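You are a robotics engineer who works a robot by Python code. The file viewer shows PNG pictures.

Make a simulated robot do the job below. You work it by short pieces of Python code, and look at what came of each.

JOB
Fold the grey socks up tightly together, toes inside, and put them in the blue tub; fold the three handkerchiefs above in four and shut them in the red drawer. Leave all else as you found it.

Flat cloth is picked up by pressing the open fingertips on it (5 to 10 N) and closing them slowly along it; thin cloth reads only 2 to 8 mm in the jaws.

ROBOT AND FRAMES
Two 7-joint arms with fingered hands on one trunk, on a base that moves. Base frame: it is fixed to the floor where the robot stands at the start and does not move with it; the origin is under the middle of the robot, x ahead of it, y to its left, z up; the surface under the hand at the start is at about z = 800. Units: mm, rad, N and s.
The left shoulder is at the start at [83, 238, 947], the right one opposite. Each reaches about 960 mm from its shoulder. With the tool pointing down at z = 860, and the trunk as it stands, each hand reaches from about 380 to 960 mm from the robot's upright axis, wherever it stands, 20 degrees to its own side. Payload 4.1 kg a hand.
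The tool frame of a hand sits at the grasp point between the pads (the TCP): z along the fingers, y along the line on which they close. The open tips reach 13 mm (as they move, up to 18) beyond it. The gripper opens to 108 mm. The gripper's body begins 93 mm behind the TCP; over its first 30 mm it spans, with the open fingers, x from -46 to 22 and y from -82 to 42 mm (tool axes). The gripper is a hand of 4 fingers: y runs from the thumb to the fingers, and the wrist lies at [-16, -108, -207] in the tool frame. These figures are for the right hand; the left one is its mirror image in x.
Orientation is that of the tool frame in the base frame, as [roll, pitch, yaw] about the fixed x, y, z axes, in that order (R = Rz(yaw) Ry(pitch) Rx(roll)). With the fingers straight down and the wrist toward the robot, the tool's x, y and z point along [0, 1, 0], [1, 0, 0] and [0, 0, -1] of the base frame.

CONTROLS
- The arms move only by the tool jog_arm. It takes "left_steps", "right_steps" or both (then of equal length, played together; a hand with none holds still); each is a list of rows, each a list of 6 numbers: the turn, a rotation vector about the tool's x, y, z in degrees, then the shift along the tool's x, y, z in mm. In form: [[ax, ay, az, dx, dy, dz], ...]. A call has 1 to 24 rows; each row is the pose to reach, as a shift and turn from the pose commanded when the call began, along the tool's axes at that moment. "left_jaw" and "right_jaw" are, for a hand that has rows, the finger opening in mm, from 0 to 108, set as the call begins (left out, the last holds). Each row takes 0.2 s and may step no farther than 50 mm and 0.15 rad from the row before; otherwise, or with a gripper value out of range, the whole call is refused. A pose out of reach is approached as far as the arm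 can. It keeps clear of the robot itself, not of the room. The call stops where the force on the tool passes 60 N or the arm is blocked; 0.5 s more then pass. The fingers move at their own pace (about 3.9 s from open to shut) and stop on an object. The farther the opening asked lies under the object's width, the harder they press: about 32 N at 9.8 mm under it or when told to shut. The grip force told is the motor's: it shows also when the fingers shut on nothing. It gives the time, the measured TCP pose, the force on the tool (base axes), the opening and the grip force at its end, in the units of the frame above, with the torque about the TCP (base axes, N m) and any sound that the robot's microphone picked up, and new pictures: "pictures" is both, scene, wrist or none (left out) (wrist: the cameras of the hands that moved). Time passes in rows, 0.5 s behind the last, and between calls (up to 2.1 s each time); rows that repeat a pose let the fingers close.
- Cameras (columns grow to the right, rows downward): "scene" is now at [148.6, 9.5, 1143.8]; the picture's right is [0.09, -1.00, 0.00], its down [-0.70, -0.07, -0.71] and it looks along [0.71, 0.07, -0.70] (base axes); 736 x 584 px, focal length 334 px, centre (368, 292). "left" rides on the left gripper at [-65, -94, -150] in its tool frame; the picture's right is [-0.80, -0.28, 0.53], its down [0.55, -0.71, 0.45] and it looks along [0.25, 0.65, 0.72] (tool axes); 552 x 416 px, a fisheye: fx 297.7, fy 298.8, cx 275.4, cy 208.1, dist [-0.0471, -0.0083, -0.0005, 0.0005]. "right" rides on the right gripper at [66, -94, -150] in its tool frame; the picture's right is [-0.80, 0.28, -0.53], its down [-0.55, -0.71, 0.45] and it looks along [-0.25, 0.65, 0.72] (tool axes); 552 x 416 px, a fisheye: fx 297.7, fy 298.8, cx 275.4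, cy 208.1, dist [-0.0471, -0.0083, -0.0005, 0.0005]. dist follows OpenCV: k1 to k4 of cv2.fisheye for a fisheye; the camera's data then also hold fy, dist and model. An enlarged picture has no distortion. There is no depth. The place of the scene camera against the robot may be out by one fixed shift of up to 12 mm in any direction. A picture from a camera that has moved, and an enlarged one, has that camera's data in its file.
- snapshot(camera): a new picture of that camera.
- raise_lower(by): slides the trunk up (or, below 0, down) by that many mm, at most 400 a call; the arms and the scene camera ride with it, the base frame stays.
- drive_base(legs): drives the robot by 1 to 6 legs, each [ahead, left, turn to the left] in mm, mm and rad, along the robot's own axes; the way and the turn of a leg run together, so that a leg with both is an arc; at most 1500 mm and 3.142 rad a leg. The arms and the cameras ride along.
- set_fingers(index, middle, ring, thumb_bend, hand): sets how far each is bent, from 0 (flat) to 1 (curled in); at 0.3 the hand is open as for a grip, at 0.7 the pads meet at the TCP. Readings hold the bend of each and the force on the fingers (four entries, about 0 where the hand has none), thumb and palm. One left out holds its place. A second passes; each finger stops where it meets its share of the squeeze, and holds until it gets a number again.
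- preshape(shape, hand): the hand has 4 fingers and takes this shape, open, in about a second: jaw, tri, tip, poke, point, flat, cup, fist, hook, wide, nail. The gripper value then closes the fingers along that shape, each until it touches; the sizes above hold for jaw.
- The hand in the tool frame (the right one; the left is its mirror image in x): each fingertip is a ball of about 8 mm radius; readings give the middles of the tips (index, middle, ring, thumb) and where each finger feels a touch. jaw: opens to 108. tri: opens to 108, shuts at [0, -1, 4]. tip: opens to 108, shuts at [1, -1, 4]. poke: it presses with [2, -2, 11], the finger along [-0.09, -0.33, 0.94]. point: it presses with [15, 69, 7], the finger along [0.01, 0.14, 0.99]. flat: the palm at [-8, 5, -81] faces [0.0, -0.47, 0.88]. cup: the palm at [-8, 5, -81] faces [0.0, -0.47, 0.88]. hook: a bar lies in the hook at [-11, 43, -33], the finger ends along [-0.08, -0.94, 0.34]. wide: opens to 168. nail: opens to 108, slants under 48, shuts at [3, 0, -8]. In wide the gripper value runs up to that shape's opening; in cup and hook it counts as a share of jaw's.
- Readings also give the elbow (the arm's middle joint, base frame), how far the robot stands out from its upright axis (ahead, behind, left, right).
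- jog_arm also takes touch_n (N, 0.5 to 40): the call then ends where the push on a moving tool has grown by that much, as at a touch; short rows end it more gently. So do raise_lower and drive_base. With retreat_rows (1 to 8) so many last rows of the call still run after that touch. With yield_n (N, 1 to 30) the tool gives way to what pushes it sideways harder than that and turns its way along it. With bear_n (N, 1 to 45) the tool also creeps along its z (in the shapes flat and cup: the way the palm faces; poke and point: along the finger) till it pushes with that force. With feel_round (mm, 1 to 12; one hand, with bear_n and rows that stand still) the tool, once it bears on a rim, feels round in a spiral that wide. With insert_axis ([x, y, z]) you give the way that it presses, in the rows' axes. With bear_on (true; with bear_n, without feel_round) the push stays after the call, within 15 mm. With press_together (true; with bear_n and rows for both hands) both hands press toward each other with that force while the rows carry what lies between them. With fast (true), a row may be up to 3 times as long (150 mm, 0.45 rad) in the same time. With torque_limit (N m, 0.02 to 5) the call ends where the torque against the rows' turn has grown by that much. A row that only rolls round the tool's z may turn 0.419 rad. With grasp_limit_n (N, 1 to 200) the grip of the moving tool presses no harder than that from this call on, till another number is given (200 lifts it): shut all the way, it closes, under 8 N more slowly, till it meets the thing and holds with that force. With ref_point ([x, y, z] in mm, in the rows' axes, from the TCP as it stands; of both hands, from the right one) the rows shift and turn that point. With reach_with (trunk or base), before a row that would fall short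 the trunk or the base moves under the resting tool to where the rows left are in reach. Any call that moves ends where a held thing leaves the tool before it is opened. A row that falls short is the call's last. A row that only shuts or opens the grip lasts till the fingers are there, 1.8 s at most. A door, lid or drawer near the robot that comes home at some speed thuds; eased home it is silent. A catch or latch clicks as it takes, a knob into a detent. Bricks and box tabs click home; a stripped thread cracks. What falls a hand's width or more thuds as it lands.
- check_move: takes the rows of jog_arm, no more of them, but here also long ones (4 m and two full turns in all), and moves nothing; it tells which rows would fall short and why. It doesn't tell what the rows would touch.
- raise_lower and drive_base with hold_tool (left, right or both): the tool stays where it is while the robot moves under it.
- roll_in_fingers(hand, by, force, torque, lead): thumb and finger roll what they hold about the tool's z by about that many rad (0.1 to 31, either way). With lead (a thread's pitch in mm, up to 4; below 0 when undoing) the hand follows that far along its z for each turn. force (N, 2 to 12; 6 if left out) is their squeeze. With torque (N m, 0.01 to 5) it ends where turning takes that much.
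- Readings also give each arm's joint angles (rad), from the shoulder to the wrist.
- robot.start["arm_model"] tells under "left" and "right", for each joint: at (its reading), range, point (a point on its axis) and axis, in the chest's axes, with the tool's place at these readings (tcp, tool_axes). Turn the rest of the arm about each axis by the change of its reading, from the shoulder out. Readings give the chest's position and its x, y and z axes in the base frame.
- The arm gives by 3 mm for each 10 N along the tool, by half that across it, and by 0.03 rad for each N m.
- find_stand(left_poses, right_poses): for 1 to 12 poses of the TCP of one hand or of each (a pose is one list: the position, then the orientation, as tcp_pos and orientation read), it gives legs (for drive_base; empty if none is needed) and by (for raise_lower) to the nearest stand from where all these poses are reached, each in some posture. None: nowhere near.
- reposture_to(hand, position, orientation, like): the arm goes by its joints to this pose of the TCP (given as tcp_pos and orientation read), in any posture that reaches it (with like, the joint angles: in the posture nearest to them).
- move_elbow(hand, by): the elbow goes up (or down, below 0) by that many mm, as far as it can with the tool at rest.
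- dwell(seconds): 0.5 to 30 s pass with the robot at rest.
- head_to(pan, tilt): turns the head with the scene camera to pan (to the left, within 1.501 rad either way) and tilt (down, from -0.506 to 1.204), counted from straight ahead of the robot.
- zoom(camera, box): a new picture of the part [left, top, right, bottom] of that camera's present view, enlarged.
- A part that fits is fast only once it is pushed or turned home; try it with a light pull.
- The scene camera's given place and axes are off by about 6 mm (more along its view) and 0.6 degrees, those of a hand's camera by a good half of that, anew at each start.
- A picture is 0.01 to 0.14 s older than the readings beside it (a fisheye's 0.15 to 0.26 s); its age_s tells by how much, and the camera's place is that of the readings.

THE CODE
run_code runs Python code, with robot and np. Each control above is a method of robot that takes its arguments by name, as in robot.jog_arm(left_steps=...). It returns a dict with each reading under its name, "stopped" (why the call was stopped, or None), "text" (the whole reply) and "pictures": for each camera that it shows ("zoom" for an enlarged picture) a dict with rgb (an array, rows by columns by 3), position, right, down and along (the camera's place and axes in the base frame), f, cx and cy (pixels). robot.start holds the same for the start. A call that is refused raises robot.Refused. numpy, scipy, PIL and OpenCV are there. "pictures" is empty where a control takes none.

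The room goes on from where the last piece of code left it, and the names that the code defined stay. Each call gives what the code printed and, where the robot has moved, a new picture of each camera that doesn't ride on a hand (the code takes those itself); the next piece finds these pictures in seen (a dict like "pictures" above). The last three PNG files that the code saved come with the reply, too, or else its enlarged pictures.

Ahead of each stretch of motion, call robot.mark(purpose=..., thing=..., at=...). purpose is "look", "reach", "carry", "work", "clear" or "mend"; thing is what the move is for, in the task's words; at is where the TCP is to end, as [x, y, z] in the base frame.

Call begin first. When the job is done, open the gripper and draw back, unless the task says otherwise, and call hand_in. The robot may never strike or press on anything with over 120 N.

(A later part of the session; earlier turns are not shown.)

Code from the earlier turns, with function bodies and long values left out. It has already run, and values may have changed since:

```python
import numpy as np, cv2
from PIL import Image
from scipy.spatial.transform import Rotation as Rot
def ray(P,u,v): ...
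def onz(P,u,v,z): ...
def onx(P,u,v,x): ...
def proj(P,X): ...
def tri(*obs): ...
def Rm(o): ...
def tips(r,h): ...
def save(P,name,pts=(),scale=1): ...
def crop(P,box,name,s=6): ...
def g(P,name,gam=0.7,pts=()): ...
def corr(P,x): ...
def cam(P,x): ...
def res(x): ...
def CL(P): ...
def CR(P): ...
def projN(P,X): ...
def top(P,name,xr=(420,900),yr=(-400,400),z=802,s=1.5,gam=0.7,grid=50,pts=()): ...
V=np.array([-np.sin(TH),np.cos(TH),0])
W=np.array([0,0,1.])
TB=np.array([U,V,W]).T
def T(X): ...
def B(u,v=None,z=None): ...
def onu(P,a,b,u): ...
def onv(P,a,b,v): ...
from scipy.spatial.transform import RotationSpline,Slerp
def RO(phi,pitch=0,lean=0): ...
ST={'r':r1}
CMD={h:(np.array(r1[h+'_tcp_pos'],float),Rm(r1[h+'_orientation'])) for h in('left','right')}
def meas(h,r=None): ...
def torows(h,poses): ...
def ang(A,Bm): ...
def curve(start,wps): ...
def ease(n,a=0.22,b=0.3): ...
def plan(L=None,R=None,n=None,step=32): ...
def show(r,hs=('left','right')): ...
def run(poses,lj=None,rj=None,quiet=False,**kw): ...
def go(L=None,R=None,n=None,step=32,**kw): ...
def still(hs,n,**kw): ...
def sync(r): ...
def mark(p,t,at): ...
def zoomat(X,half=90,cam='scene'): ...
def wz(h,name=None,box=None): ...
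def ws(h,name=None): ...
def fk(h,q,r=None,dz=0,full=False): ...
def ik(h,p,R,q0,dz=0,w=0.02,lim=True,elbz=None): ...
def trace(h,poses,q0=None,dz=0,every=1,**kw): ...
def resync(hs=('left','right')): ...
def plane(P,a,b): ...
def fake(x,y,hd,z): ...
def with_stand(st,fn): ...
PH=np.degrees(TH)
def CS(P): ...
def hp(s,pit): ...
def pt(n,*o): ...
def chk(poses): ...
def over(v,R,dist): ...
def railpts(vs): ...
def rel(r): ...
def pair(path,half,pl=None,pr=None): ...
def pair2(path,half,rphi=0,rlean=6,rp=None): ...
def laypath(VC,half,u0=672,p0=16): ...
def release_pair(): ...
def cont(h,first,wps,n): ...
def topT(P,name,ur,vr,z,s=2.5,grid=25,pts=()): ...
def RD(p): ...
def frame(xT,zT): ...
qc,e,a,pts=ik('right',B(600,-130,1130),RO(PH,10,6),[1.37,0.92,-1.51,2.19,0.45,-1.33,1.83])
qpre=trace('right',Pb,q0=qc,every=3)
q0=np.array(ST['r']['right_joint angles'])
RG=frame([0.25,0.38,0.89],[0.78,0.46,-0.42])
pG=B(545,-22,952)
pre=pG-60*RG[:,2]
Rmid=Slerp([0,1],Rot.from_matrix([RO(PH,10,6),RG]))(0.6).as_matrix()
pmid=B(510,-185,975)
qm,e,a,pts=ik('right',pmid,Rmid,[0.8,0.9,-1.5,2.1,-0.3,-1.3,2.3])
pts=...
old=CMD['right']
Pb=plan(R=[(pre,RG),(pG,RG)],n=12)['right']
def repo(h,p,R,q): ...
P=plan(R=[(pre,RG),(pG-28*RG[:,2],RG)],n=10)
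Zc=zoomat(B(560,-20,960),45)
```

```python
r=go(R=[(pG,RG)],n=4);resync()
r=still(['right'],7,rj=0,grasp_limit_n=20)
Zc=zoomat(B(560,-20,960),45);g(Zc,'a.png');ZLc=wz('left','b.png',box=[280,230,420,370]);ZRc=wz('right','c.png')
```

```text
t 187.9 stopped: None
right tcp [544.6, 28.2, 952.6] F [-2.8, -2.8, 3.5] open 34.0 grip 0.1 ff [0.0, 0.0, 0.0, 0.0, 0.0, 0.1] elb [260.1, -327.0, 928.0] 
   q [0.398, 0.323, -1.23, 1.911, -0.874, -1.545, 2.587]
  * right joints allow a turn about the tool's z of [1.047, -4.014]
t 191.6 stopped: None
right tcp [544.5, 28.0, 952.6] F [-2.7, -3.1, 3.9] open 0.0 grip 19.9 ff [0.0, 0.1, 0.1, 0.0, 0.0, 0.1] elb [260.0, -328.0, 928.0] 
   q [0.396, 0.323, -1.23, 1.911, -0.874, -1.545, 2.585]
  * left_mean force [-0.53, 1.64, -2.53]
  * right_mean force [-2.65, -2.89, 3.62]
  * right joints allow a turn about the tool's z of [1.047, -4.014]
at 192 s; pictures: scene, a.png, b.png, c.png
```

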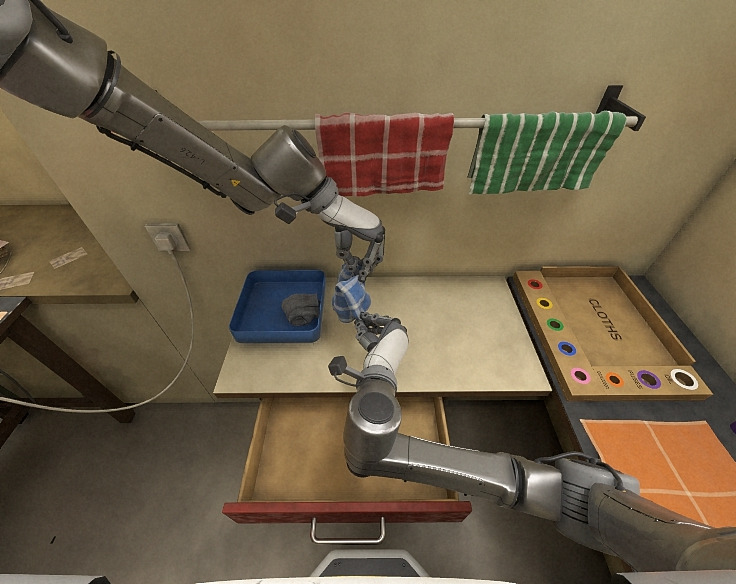

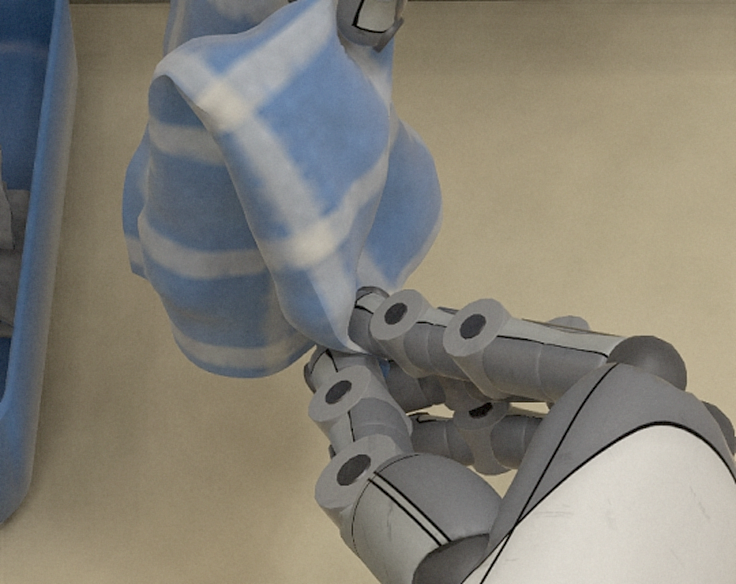

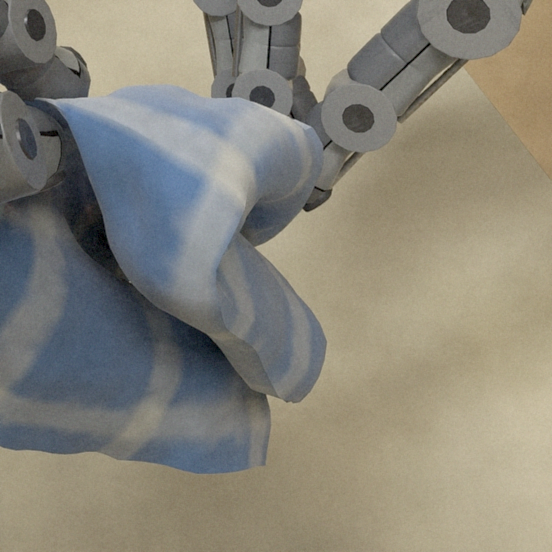

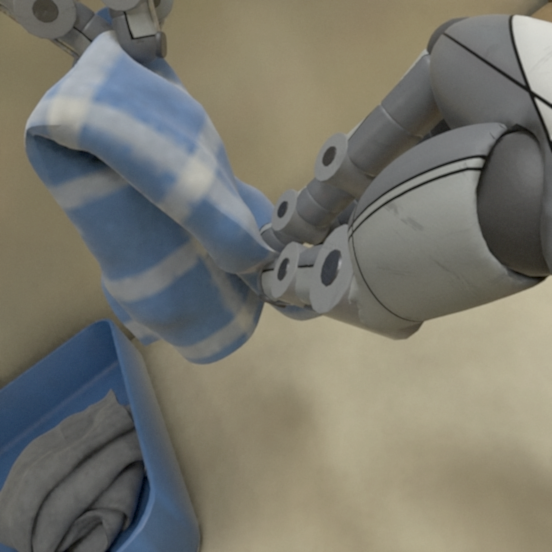

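```python
mark('mend','blue handkerchief: hang it from one end of its fold',B(580,-110,1180))
P=plan(L=[(B(597,28,1005),RO(PH-82,0,-6))],n=5)
r=run(P);resync()
RP=RO(PH,10,6)
Lp=[CMD['left']]*3+plan(L=[(B(597,60,1035),RO(PH-75,0,-10)),(B(575,150,1045),RO(PH-25,5,-35))],n=15)['left']
Rp=[CMD['right']]*4+plan(R=[(B(552,-75,1010),Slerp([0,1],Rot.from_matrix([RG,RP]))(0.35).as_matrix()),(B(580,-110,1180),RP)],n=14)['right']
P={'left':Lp,'right':Rp};trace('left',Lp,every=6);trace('right',Rp,every=6)
if chk(P): r=run(P,lj=34);resync()
Zc=zoomat(B(580,-100,1050),100);g(Zc,'a.png');WL=ws('left','b.png');WR=ws('right','c.png')
```

```text
t 193.8 stopped: None
left tcp [591.1, 82.4, 1004.9] F [-1.1, 0.7, -2.6] open 0.0 grip 14.1 ff [0.1, 0.0, 0.1, 0.0, 0.1, 0.1] elb [392.0, 365.0, 1421.0] 
   q [1.883, 0.78, -2.379, 1.674, 0.194, 0.466, 1.463]
  * left joints allow a turn about the tool's z of [5.236, -3.665]
[ 592   82 1005]  1.88  0.77 -2.38  1.66  0.20  0.48  1.46 err 0 0 elb [ 396  362 1419] wr [ 604  196 1209]
[ 586  131 1038]  1.94  0.89 -2.45  1.71  0.26  0.51  1.59 err 0 0 elb [ 366  397 1444] wr [ 594  255 1235]
[ 571  190 1044]  1.86  1.15 -2.41  1.88  0.43  0.35  1.71 err 0 0 elb [ 307  479 1424] wr [ 542  345 1217]
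[ 559  202 1045]  1.57  1.36 -2.08  2.06  0.54  0.09  1.70 err 0 0 elb [ 250  540 1367] wr [ 489  367 1195]
[545  28 952]  0.40  0.32 -1.23  1.91 -0.86 -1.54  2.59 err 0 0 elb [ 262 -327  927] wr [ 319   -8 1004]
[550  -3 978]  0.46  0.46 -1.20  2.10 -0.67 -1.55  2.34 err 0 0 elb [ 289 -370  953] wr [ 335  -55 1053]
[ 571  -48 1089]  0.83  0.71 -1.00  2.42  0.15 -1.75  1.77 err 0 0 elb [ 400 -420 1089] wr [ 401 -114 1235]
[ 588  -57 1180]  1.13  0.77 -0.82  2.35  0.73 -1.84  1.47 err 0 0 elb [ 451 -408 1199] wr [ 450 -107 1362]
reach ok
t 199.6 stopped: None
left tcp [558.2, 201.9, 1044.9] F [0.2, 0.1, -2.3] open 34.3 grip 0.0 ff [0.1, 0.0, 0.0, 0.1, 0.1, 0.1] elb [244.0, 545.0, 1358.0] 
   q [1.52, 1.372, -2.025, 2.023, 0.271, 0.119, 1.953]
right tcp [586.8, -57.2, 1180.3] F [0.9, -1.2, 2.0] open 0.0 grip 19.7 ff [0.0, 0.1, 0.0, 0.1, 0.1, 0.0] elb [449.0, -416.0, 1212.0] 
   q [1.157, 0.803, -0.843, 2.372, 0.75, -1.82, 1.508]
  * left joints allow a turn about the tool's z of [6.109, -3.142]
  * right joints allow a turn about the tool's z of [1.222, -4.538]
at 201 s; pictures: scene, a.png, b.png, c.png
```

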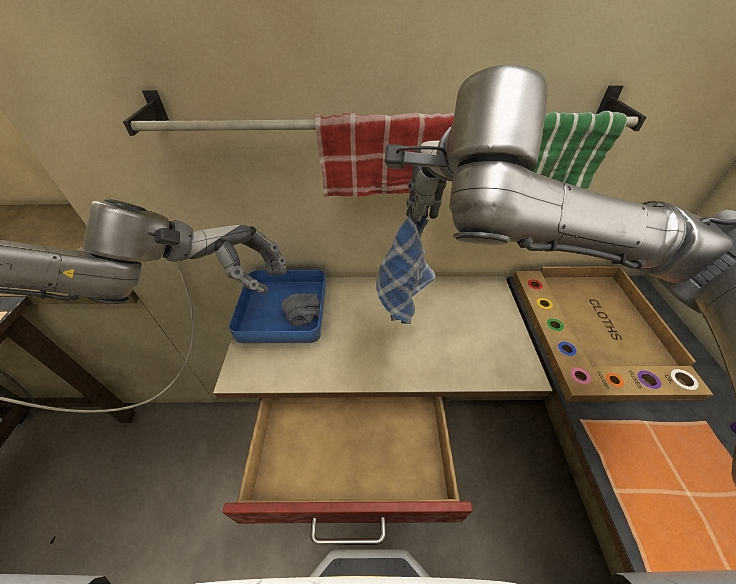

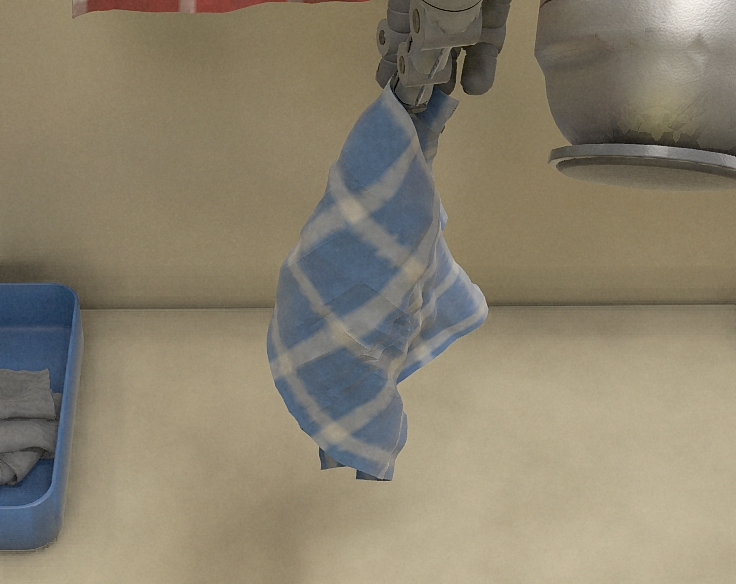

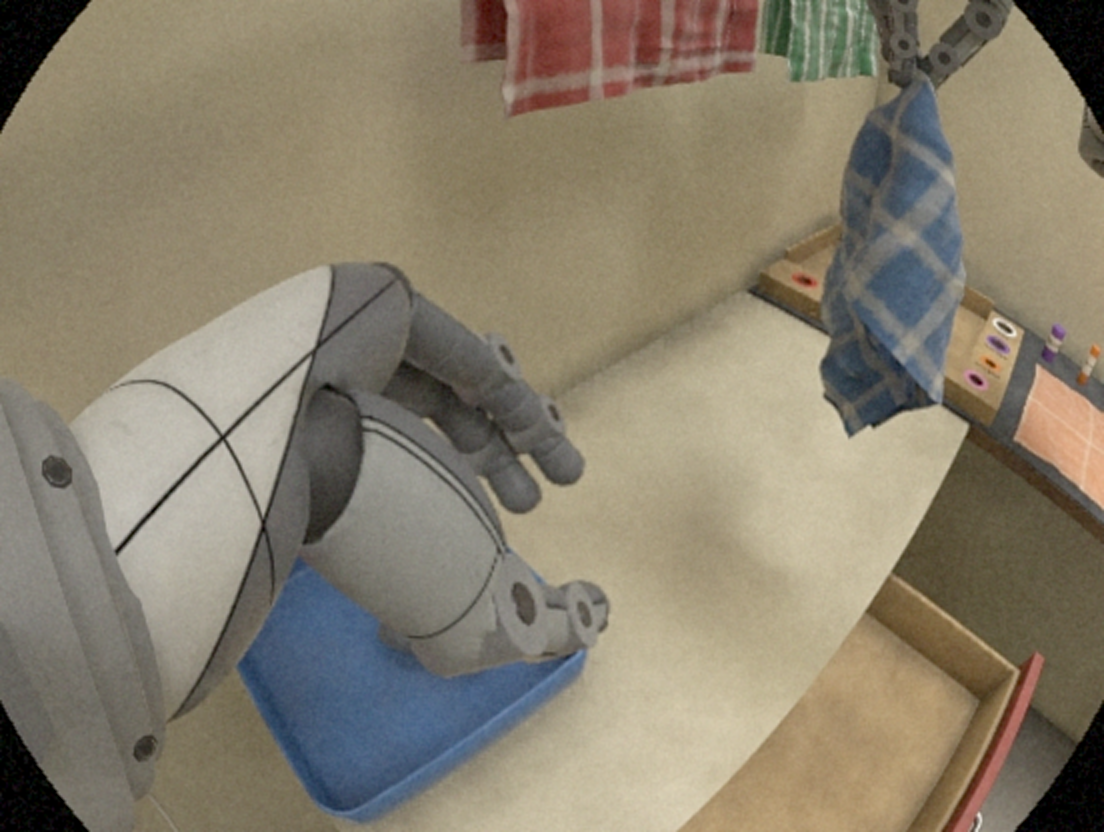

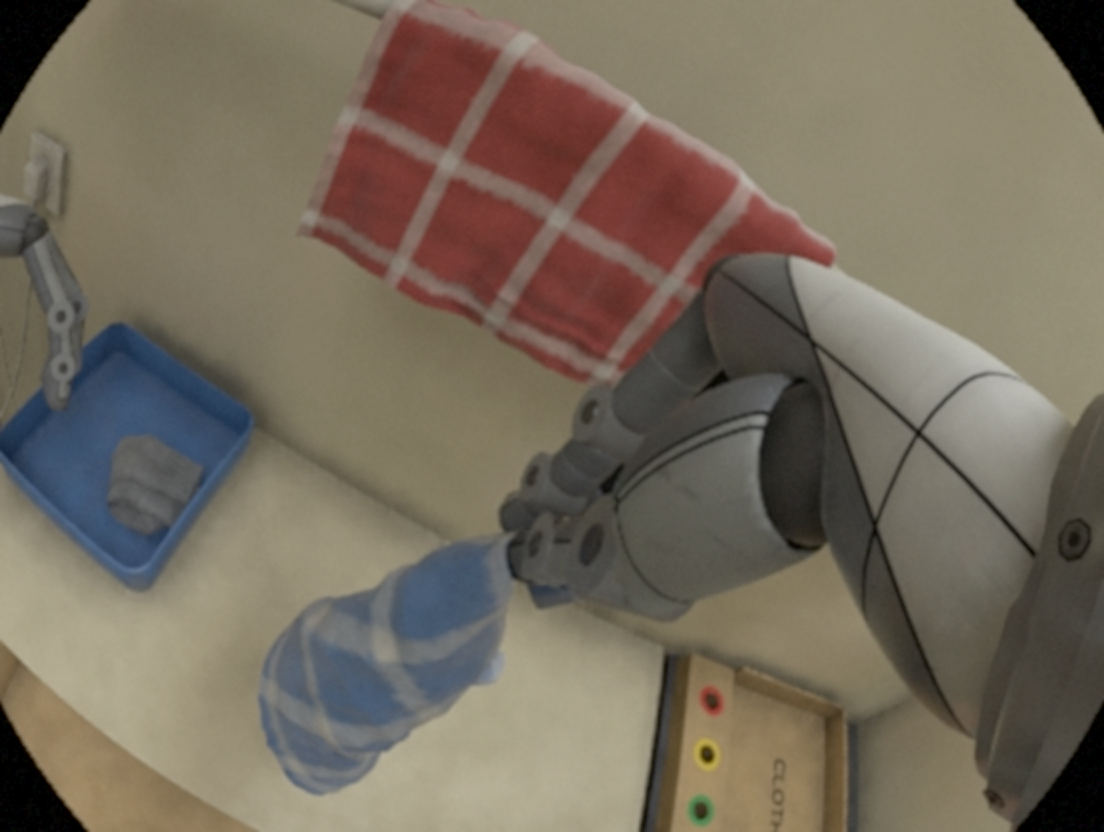

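```python
Zd1=zoomat(B(565,-85,1010),45);g(Zd1,'a.png');ZL=wz('left','b.png',box=[390,90,510,230]);Zd2=zoomat(B(575,-100,1120),45);g(Zd2,'c.png')
pt('NL',(Zc,388,478),(WL,941/2,403/2))
```

```text
NL [ 503.5 -107.4  998.7] [1.2, 1.2]
at 201 s; pictures: a.png, b.png, c.png
```

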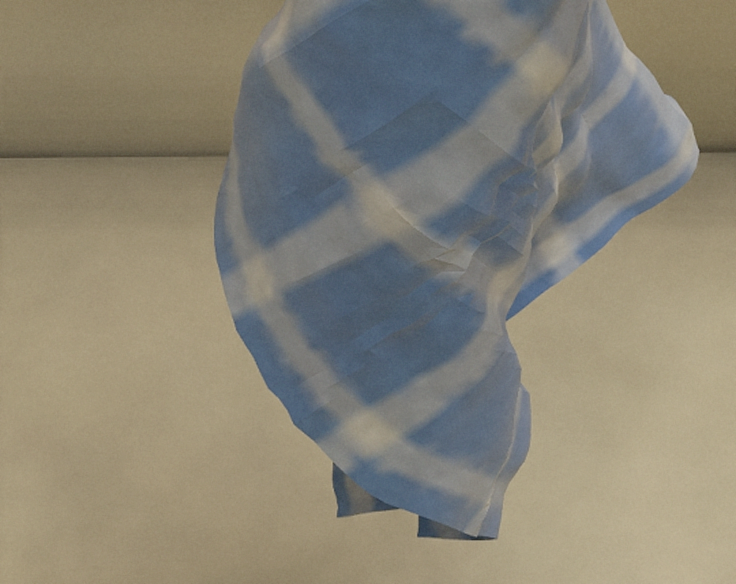

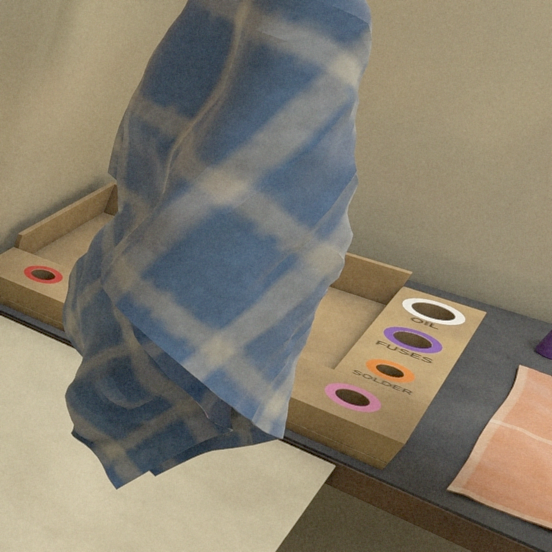

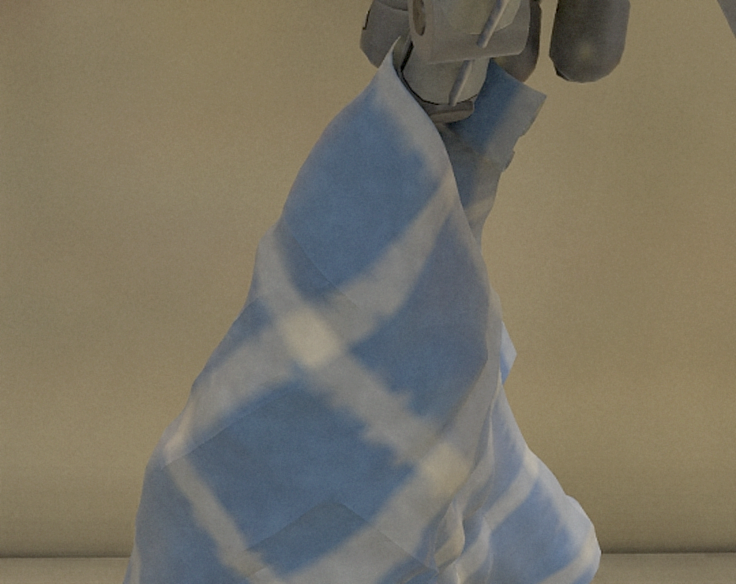

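```python
NL=pt('NL',(Zd1,482,536),(ZL,281,438));X1=pt('x1',(Zd1,365,437),(ZL,200,360));X2=pt('x2',(Zd1,255,283),(ZL,118,290));X3=pt('x3',(Zd1,380,205),(ZL,217,185));C1_=pt('c1',(Zd1,500,300),(ZL,335,258))
c=(C1_-NL)/np.linalg.norm(C1_-NL);s=X1-C1_;s-=c*(s@c);s/=np.linalg.norm(s);n=np.cross(s,-c)
print('c',c.round(2).tolist(),'s',s.round(2).tolist(),'n',n.round(2).tolist())
piv=T(CMD['right'][0]);gp=NL+18*c+14*s-piv;print(gp)
qL=np.array(ST['r']['left_joint angles']);qR=np.array(ST['r']['right_joint angles'])
for yaw,pv in[(-65,[600,-110,1180]),(-80,[620,-170,1180]),(-95,[620,-200,1180])]:
    Rz=Rot.from_euler('z',yaw,degrees=True).as_matrix()
    old=CMD['right'];Pr=plan(R=[(B(pv),RO(PH+yaw,10,6))],n=14)['right'];print('yaw',yaw);trace('right',Pr,every=20)
    for tilt in(25,45):
        t=np.radians(tilt);z=Rz@(s*np.cos(t)-c*np.sin(t));x=Rz@(-c*np.cos(t)-s*np.sin(t))
        Rl=frame(x,z);pl=B(np.array(pv)+Rz@gp)
        Pl=plan(L=[(pl-50*Rl[:,2],Rl),(pl,Rl)],n=16)['left'];print(' tilt',tilt,z.round(2).tolist());trace('left',Pl,every=30)
```

```text
NL [ 500.8 -105.6  999.9] [0.2, 0.2]
x1 [ 529.4  -83.4 1020.2] [13.3, 13.3]
x2 [ 559.9  -58.4 1044.5] [17.4, 17.4]
x3 [ 548.8  -82.9 1081.8] [18.8, 18.8]
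c1 [ 515.3 -106.1 1069.9] [6.7, 6.7]
c [0.2, -0.01, 0.98] s [0.71, 0.69, -0.14] n [-0.67, 0.73, 0.14]
[ -65.5   13.8 -164.5]
yaw -65
[ 588  -57 1180]  1.16  0.79 -0.86  2.35  0.74 -1.84  1.53 err 0 0 elb [ 453 -410 1212] wr [ 449 -103 1362]
[ 608  -55 1180]  1.91  0.66 -1.60  2.00  1.50 -1.96  2.78 err 0 0 elb [ 461 -283 1443] wr [ 503   49 1362]
 tilt 25 [0.8, -0.24, -0.54]
[ 558  195 1045]  1.41  1.38 -1.90  2.07  0.26  0.01  1.98 err 0 0 elb [ 239  552 1339] wr [ 474  357 1192]
[ 586    9 1016]  0.53  0.06 -1.04  1.82 -0.77 -1.85  2.33 err 0 0 elb [255 213 940] wr [ 377  -54 1099]
 tilt 45 [0.6, -0.12, -0.79]
[ 559  194 1046]  1.46  1.37 -1.94  2.07  0.27 -0.00  1.99 err 0 0 elb [ 243  549 1347] wr [ 476  353 1196]
[ 586    9 1016]  1.27  0.45 -1.53  1.98  0.48 -1.96  2.95 err 40 9 elb [ 426  305 1181] wr [ 453  -34 1156]
yaw -80
[ 589  -58 1180]  1.16  0.79 -0.86  2.35  0.74 -1.84  1.53 err 0 0 elb [ 452 -411 1212] wr [ 449 -103 1362]
[ 633 -113 1180]  1.94  0.71 -1.69  1.89  1.61 -1.96  2.86 err 0 0 elb [ 454 -301 1452] wr [ 559   14 1362]
 tilt 25 [0.71, -0.44, -0.54]
[ 559  194 1045]  1.43  1.38 -1.92  2.06  0.27  0.02  1.97 err 0 0 elb [ 242  551 1341] wr [ 478  358 1192]
[ 629  -46 1016]  0.98  0.32 -1.44  1.86 -0.22 -1.82  2.79 err 0 0 elb [ 380  282 1069] wr [ 410  -52 1099]
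 tilt 45 [0.54, -0.27, -0.79]
[ 559  193 1046]  1.47  1.37 -1.95  2.06  0.27  0.01  1.98 err 0 0 elb [ 245  548 1348] wr [ 478  353 1196]
[ 629  -46 1016]  1.38  0.34 -1.62  1.90  0.48 -1.90  2.95 err 0 0 elb [ 441  254 1207] wr [ 444  -83 1155]
yaw -95
[ 589  -59 1180]  1.16  0.79 -0.86  2.35  0.74 -1.85  1.54 err 0 0 elb [ 453 -410 1212] wr [ 449 -103 1362]
[ 636 -143 1180]  2.09  0.67 -1.92  1.78  1.84 -1.84  2.95 err 0 0 elb [ 436 -274 1494] wr [ 597   -1 1362]
 tilt 25 [0.57, -0.61, -0.54]
[ 559  194 1045]  1.44  1.37 -1.93  2.05  0.27  0.04  1.97 err 0 0 elb [ 243  549 1343] wr [ 480  358 1192]
[ 649  -77 1016]  1.00  0.38 -1.42  1.83 -0.21 -1.49  2.70 err 0 0 elb [ 382  305 1080] wr [ 437  -26 1099]
 tilt 45 [0.46, -0.4, -0.79]
[ 559  192 1046]  1.47  1.37 -1.96  2.06  0.27  0.02  1.98 err 0 0 elb [ 247  547 1349] wr [ 480  354 1196]
[ 649  -77 1016]  1.40  0.38 -1.65  1.87  0.38 -1.62  2.79 err 0 0 elb [ 442  268 1218] wr [ 461  -65 1155]
at 201 s; pictures: none, as the robot has not moved
```

```python
def epi(Pa,ptsa,Pb,name,gam=0.5):
    im=np.clip((Pb['rgb']/255.)**gam*255,0,255).astype(np.uint8).copy();im=cv2.resize(im,None,fx=1.6,fy=1.6)
    for i,q in enumerate(ptsa):
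        o,d=ray(Pa,*q);uv=projN(Pb,o+np.outer(np.linspace(450,800,30),d))*1.6
        cv2.polylines(im,[uv.astype(np.int32)],False,(255,0,255),1)
        k=np.argmin(abs(uv[:,0]-60));cv2.putText(im,str(i),tuple(uv[k].astype(int).tolist()),0,.6,(255,255,0),2)
    Image.fromarray(im).save(name)
qs=[(482,536),(365,437),(255,283),(380,205),(540,70),(465,260)]
epi(Zd1,qs,ZL,'a.png')
ZR=wz('right','b.png',box=[110,250,280,410])
```

```text
at 201 s; pictures: a.png, b.png
```

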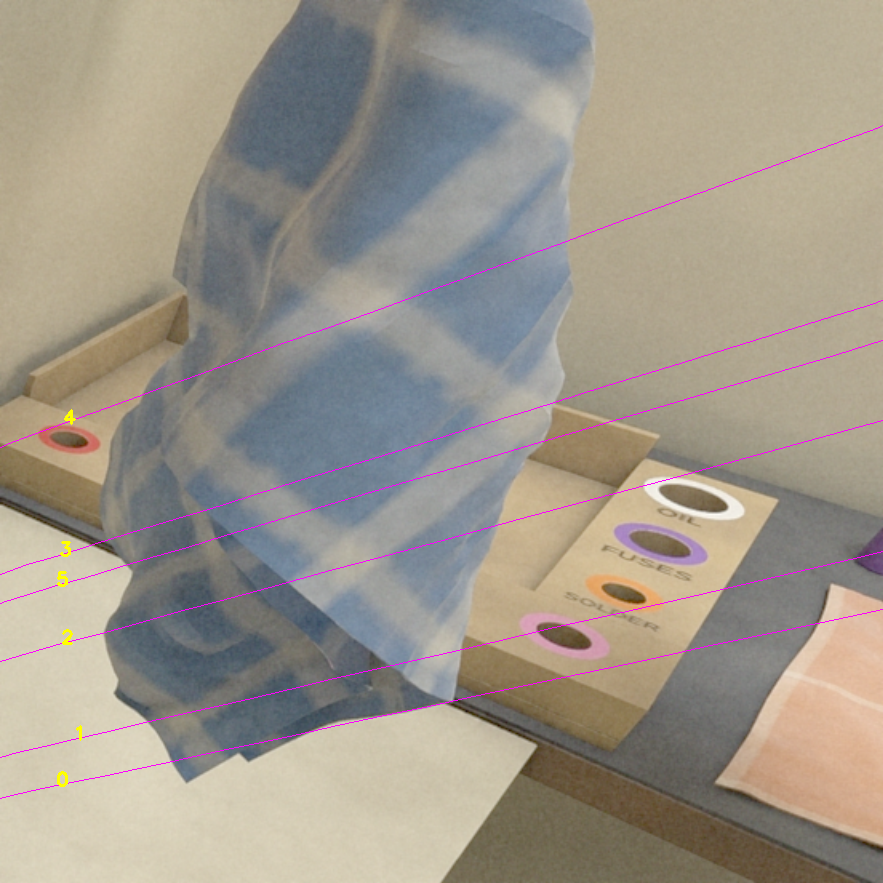

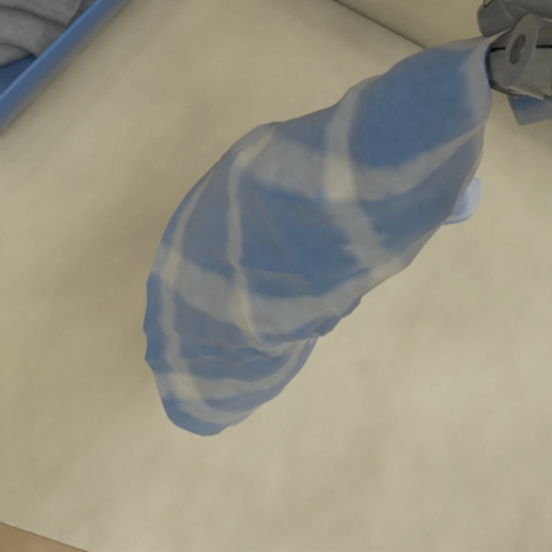

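```python
Xs=[pt('a',(Zd1,365,437),(ZR,178,385)),pt('b',(Zd1,255,283),(ZR,168,272)),pt('c',(Zd1,380,205),(ZR,243,303)),pt('d',(Zd1,540,70),(ZR,385,265)),pt('e',(Zd1,470,495),(ZR,215,418)),pt('f',(Zd1,482,536),(ZR,210,434))]
g(ZL,'a.png',0.5,pts=[B(x) for x in Xs])
print(T(ZL['position']),T(ZR['position']),T(Zd1['position']),ZL['age_s'],ZR['age_s'],Zd1['age_s'])
```

```text
a [ 504.4  -77.4 1029.4] [0.9, 0.9]
b [ 525.5  -55.  1055.3] [0.1, 0.1]
c [ 518.2  -79.2 1085.6] [0.1, 0.1]
d [ 536.  -111.2 1106. ] [0.5, 0.5]
e [ 502.4  -98.2 1012. ] [3.9, 3.9]
f [ 499.3 -100.8 1001.5] [4.6, 4.6]
[ 491.7  226.7 1197. ] [ 461.4  -61.9 1315. ] [ 121.3  -32.9 1475.4] 0.214 0.159 0.033
at 201 s; pictures: a.png
```

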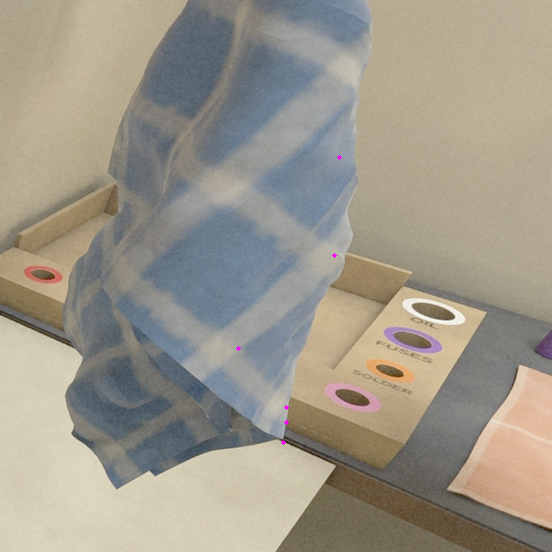

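```python
yaw=-86;pv=np.array([630,-150,1180.]);Rz=Rot.from_euler('z',yaw,degrees=True).as_matrix()
print('NL expected',pv+Rz@(np.array([503,-104,1000])-piv))
RLg=frame([-0.42,0.18,-0.89],[0.82,-0.32,-0.45]);print((TB.T@RLg).round(2).tolist())
plg=B(pv+Rz@(np.array([506,-97,1017])-piv))
P=plan(L=[(B(560,40,1055),Slerp([0,1],Rot.from_matrix([CMD['left'][1],RLg]))(0.55).as_matrix()),(plg-75*RLg[:,2],RLg)],R=[(B(pv),RO(PH+yaw,10,6))],n=20)
ql=trace('left',P['left'],every=5);trace('right',P['right'],every=5)
Pn=cont('left',P['left'],[(plg,RLg)],5)[20:];trace('left',Pn,q0=ql,every=4)
chk({'left':P['left']+Pn,'right':P['right']+[P['right'][-1]]*5})
```

```text
NL expected [ 630.6  -72.8 1000. ]
[[-0.42, 0.37, 0.83], [0.18, 0.93, -0.32], [-0.89, 0.01, -0.46]]
[ 559  199 1045]  1.49  1.37 -1.99  2.03  0.28  0.08  1.96 err 0 0 elb [ 246  547 1352] wr [ 484  363 1194]
[ 555  145 1052]  1.01  1.30 -1.46  2.27 -0.01 -0.55  2.34 err 0 0 elb [ 232  560 1250] wr [ 411  283 1175]
[ 554   85 1055]  0.90  0.93 -1.42  2.38 -0.19 -1.38  2.62 err 0 0 elb [ 298  490 1143] wr [ 354  157 1152]
[ 568   26 1053]  0.80  0.41 -1.30  2.15 -0.37 -1.96  2.68 err 0 0 elb [ 333  330 1026] wr [ 349   13 1134]
[ 578    2 1051]  0.63  0.12 -1.10  1.93 -0.66 -1.96  2.52 err 0 0 elb [288 231 963] wr [ 363  -49 1130]
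[ 588  -57 1180]  1.16  0.79 -0.85  2.35  0.74 -1.83  1.52 err 0 0 elb [ 452 -412 1212] wr [ 449 -105 1362]
[ 602  -66 1180]  1.42  0.83 -1.14  2.29  0.87 -1.96  2.01 err 0 0 elb [ 467 -393 1295] wr [ 456  -57 1362]
[ 619  -77 1180]  1.75  0.79 -1.48  2.13  1.22 -1.96  2.51 err 0 0 elb [ 465 -345 1399] wr [ 491   -4 1362]
[ 634  -88 1180]  1.92  0.68 -1.66  1.88  1.56 -1.96  2.81 err 0 0 elb [ 459 -288 1446] wr [ 551   33 1362]
[ 641  -92 1180]  1.97  0.62 -1.73  1.76  1.70 -1.96  2.90 err 0 0 elb [ 456 -264 1456] wr [ 581   42 1362]
[ 588   -1 1046]  0.64  0.11 -1.10  1.90 -0.64 -1.93  2.54 err 0 0 elb [290 229 964] wr [ 373  -52 1124]
[ 642  -17 1017]  0.68  0.09 -1.07  1.69 -0.59 -1.79  2.63 err 0 0 elb [303 218 974] wr [ 427  -67 1096]
reach ok
at 201 s; pictures: scene
```

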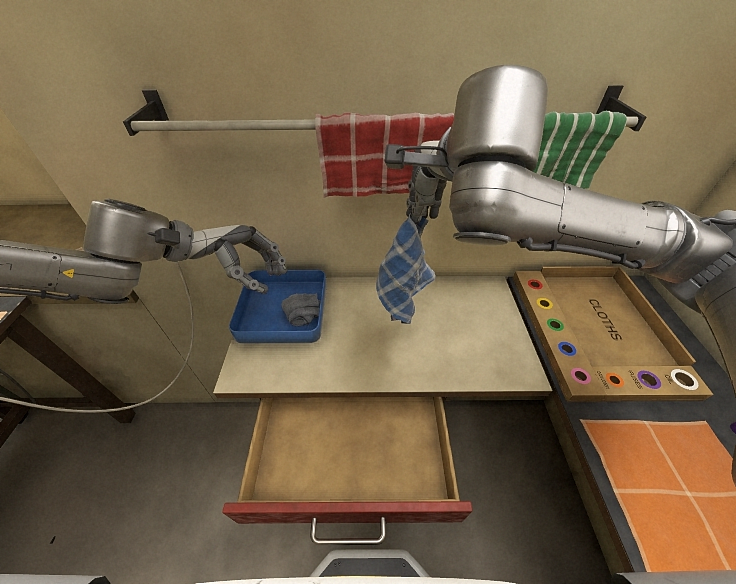

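```python
RLg=frame([-0.40,0.22,-0.89],[0.77,-0.45,-0.45])
Rhalf=Slerp([0,1],Rot.from_matrix([CMD['left'][1],RLg]))(0.8).as_matrix()
P=plan(L=[(B(560,-5,1052),Rhalf)],R=[(B(pv),RO(PH+yaw,10,6))],n=18)
mark('mend','blue handkerchief: reach for the other end of its fold',B(560,-5,1052))
if chk(P): r=run(P,lj=40);resync()
Zd1=zoomat(B(630,-100,1030),50);g(Zd1,'a.png');ZL=wz('left','b.png',box=[200,90,440,330]);ZR=wz('right','c.png',box=[110,250,280,410])
```

```text
reach ok
t 204.6 stopped: None
left tcp [557.3, 46.2, 1052.5] F [1.3, -0.1, -3.7] open 40.1 grip 0.0 ff [0.0, 0.0, 0.0, 0.0, 0.0, 0.0] elb [296.0, 396.0, 1029.0] 
   q [0.712, 0.585, -1.237, 2.3, -0.332, -1.686, 2.546]
right tcp [639.9, -92.5, 1181.3] F [-1.6, 0.5, 0.6] open 0.0 grip 19.9 ff [0.1, 0.1, 0.0, 0.0, 0.0, 0.1] elb [448.0, -262.0, 1470.0] 
   q [2.011, 0.627, -1.77, 1.777, 1.724, -1.922, 2.904]
  * left joints allow a turn about the tool's z of [4.712, -0.698]
  * right joints allow a turn about the tool's z of [0.175, -5.76]
at 205 s; pictures: scene, a.png, b.png, c.png
```

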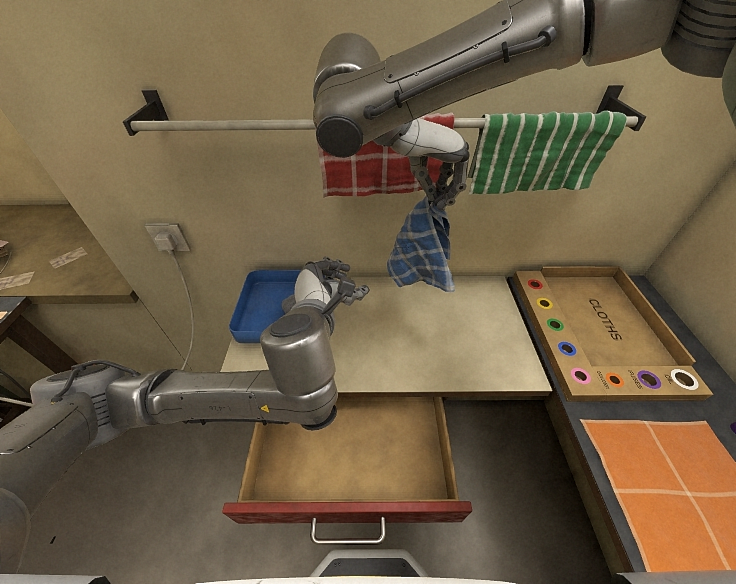

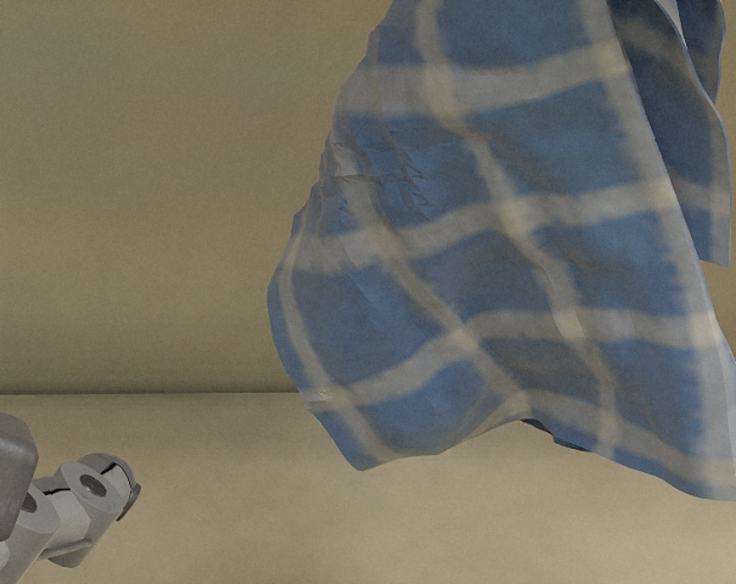

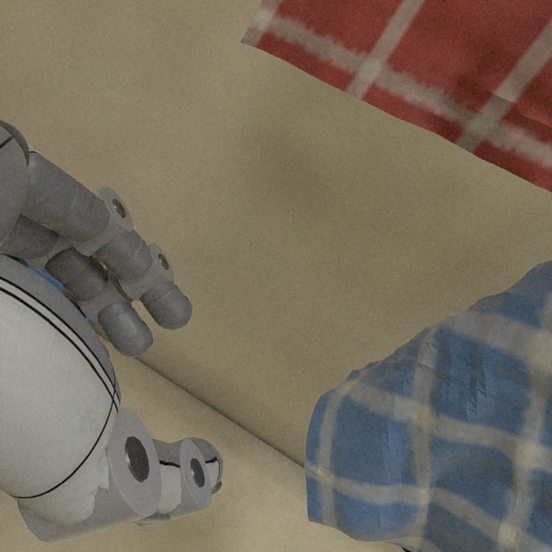

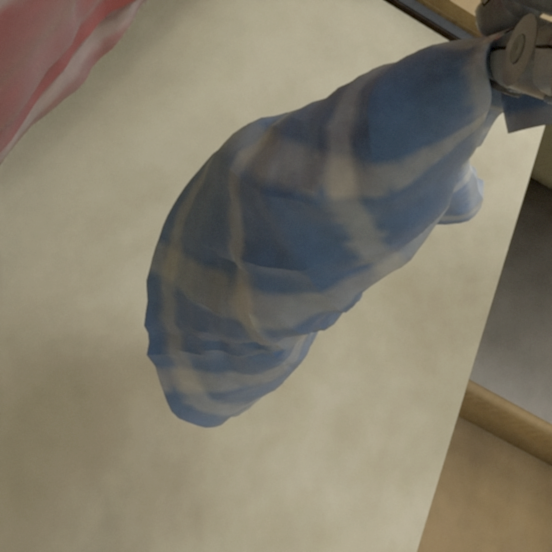

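```python
Zd1=zoomat(B(630,-140,1075),72);g(Zd1,'a.png',0.55);ZL=wz('left',box=[310,110,552,400]);g(ZL,'b.png',0.55);WR=ws('right','c.png')
```

```text
at 205 s; pictures: a.png, b.png, c.png
```

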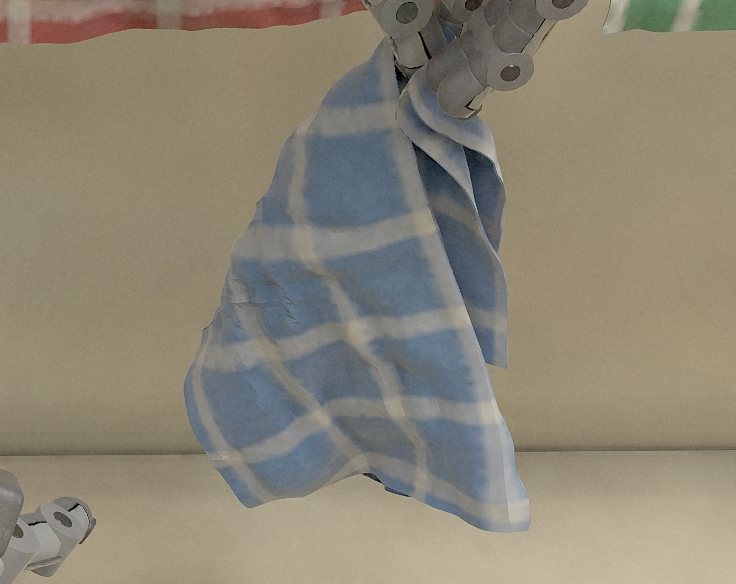

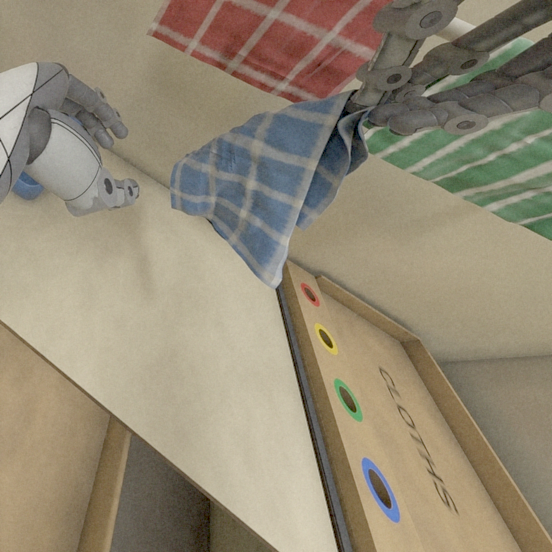

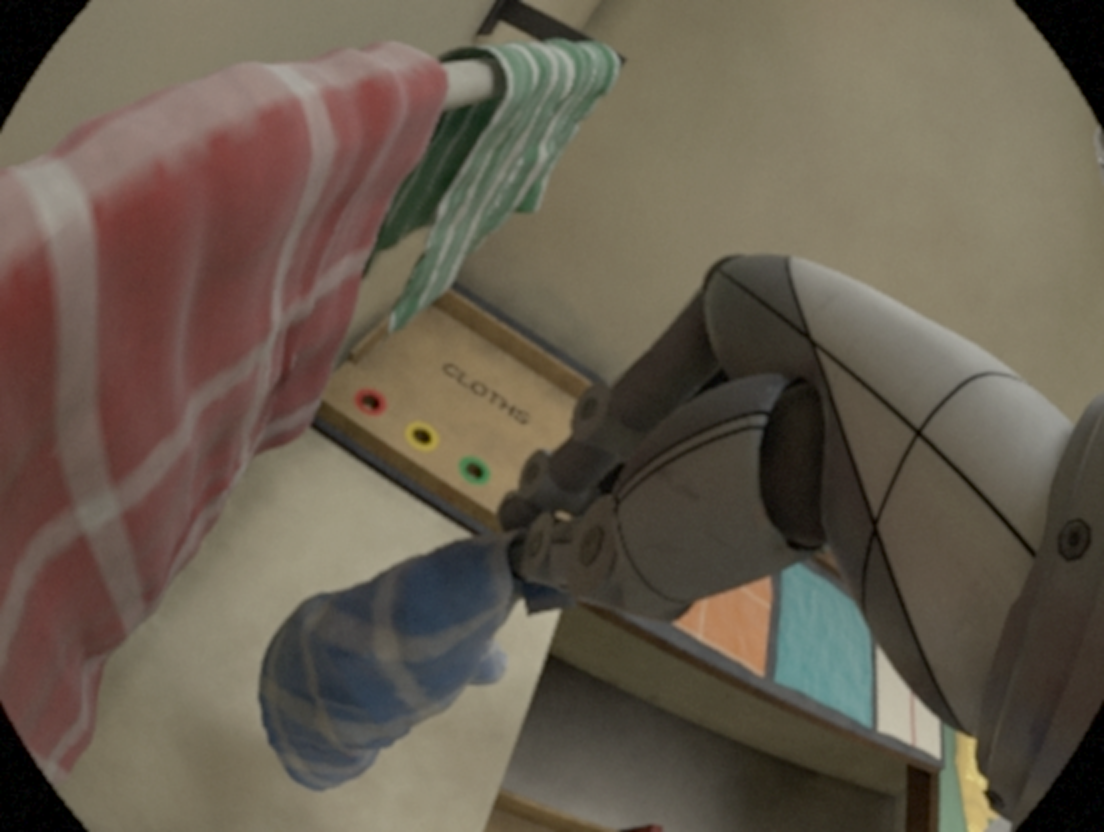

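```python
ZL2=wz('left','b.png',box=[395,200,495,310])
NL=pt('NL',(Zd1,527,528),(ZL,277,287));A=pt('cr1',(Zd1,493,410),(ZL,283,245));A2=pt('cr2',(Zd1,462,320),(ZL,297,207));E=pt('e1',(Zd1,420,490),(ZL,238,243));E2=pt('e2',(Zd1,393,408),(ZL,244,213))
pt('FL',(Zd1,248,505),(ZL,171,206))
g(ZL,'a.png',0.55,pts=[B(x) for x in(NL,A,A2,E,E2)])
```

```text
NL [ 573.9 -199.6 1008.6] [1.1, 1.1]
cr1 [ 598.2 -185.4 1042.1] [2.6, 2.6]
cr2 [ 609.1 -169.9 1079. ] [0.8, 0.8]
e1 [ 596.9 -162.2 1006.9] [1.3, 1.3]
e2 [ 612.8 -150.2 1034.9] [0.7, 0.7]
FL [ 636.7 -100.9  958.2] [0.5, 0.5]
at 205 s; pictures: b.png, a.png
```

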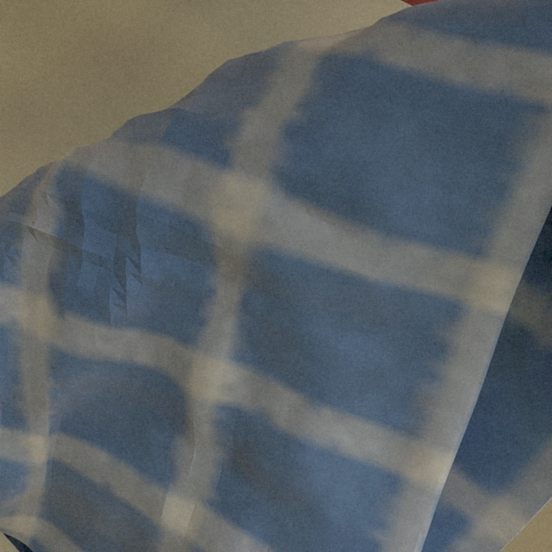

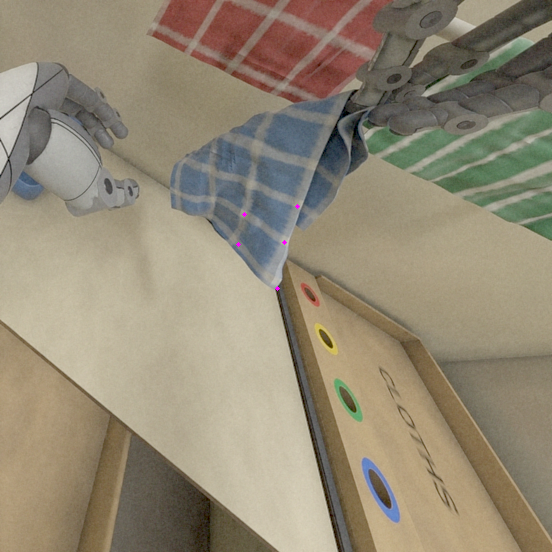

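```python
c=np.array([.45,.36,.82]);c/=np.linalg.norm(c);s=np.array([.34,.78,-.53]);s-=c*(s@c);s/=np.linalg.norm(s)
piv=T(CMD['right'][0]);th=200;pv=np.array([560,-185,1190.]);Rz=Rot.from_euler('z',th,degrees=True).as_matrix()
gp=pv+Rz@(NL+22*c+12*s-piv);RLg=frame(Rz@-c,Rz@s);print(gp,(TB.T@RLg).round(2).tolist())
n=24;e=ease(n,.15,.2);p0=CMD['right'][0]
Rp=[(p0+(B(pv)-p0)*x,RO(PH-86+th*x,10,6)) for x in np.linspace(0,1,n+1)[1:]]
print(np.radians(th/n))
e=ease(30,.15,.2);Rp=[(p0+(B(pv)-p0)*x,RO(PH-86+th*x,10,6)) for x in e]
Lq=plan(L=[(B(gp)-75*RLg[:,2]+V*15,RLg)],n=16)['left'];Lp=[CMD['left']]*14+Lq
P={'left':Lp,'right':Rp};trace('right',Rp,every=6);ql=trace('left',Lq,every=5)
if chk(P): r=run(P);resync()
Zd1=zoomat(B(gp)+W*20,60);g(Zd1,'a.png',0.55);ZL=wz('left',box=[200,150,440,390]);g(ZL,'b.png',0.55);WR=ws('right','c.png')
```

```text
[ 587.6 -141.1 1029. ] [[0.3, 0.95, -0.05], [0.49, -0.2, -0.85], [-0.82, 0.23, -0.53]]
0.1454441043328608
[ 639  -93 1181]  2.01  0.63 -1.77  1.79  1.70 -1.91  2.88 err 0 0 elb [ 450 -264 1468] wr [ 574   39 1364]
[ 626 -101 1183]  2.00  0.89 -1.80  2.20  1.23 -1.62  2.47 err 0 0 elb [ 427 -361 1477] wr [ 491  -43 1365]
[ 611 -110 1185]  1.90  1.23 -1.83  2.36  0.84 -1.05  1.83 err 0 0 elb [ 373 -480 1450] wr [ 475 -164 1367]
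[ 597 -119 1187]  1.96  1.37 -1.89  2.23  1.55 -0.41  0.56 err 0 0 elb [ 332 -515 1458] wr [ 538 -254 1369]
[ 582 -128 1189]  1.60  1.23 -1.31  1.79  2.49 -1.06 -0.82 err 0 0 elb [ 386 -499 1388] wr [ 635 -266 1371]
[ 575 -133 1190]  1.57  1.10 -1.23  1.60  2.57 -1.42 -1.13 err 0 0 elb [ 419 -462 1372] wr [ 677 -239 1372]
[ 559   45 1052]  0.71  0.60 -1.23  2.29 -0.32 -1.65  2.54 err 0 0 elb [ 297  401 1032] wr [ 345   86 1139]
[ 572   26 1058]  0.75  0.77 -1.23  2.26 -0.23 -1.19  2.48 err 0 0 elb [ 291  452 1074] wr [ 378  133 1136]
[ 585    6 1064]  0.84  0.88 -1.24  2.12 -0.13 -0.66  2.38 err 0 0 elb [ 297  478 1120] wr [ 438  172 1137]
[ 595   -8 1069]  0.95  0.90 -1.30  1.98 -0.04 -0.31  2.29 err 0 0 elb [ 316  478 1154] wr [ 489  188 1140]
['right hand would fall short: row 21, 22, 23, 24 (row 21: joint 3, 7 at its end (1 is at the shoulder); short by 2.0 mm and 2.164 rad; another posture of the arm reaches the last pose; with reach_with the robot looks for a place from which the rows are in reach)', 'left fingertips at the last pose, as now bent (base frame): [[619.0, -19.0, 1081.0], [623.0, -9.0, 1065.0], [629.0, 3.0, 1053.0], [568.0, -7.0, 1060.0]]']
at 205 s; pictures: scene, a.png, b.png, c.png
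```

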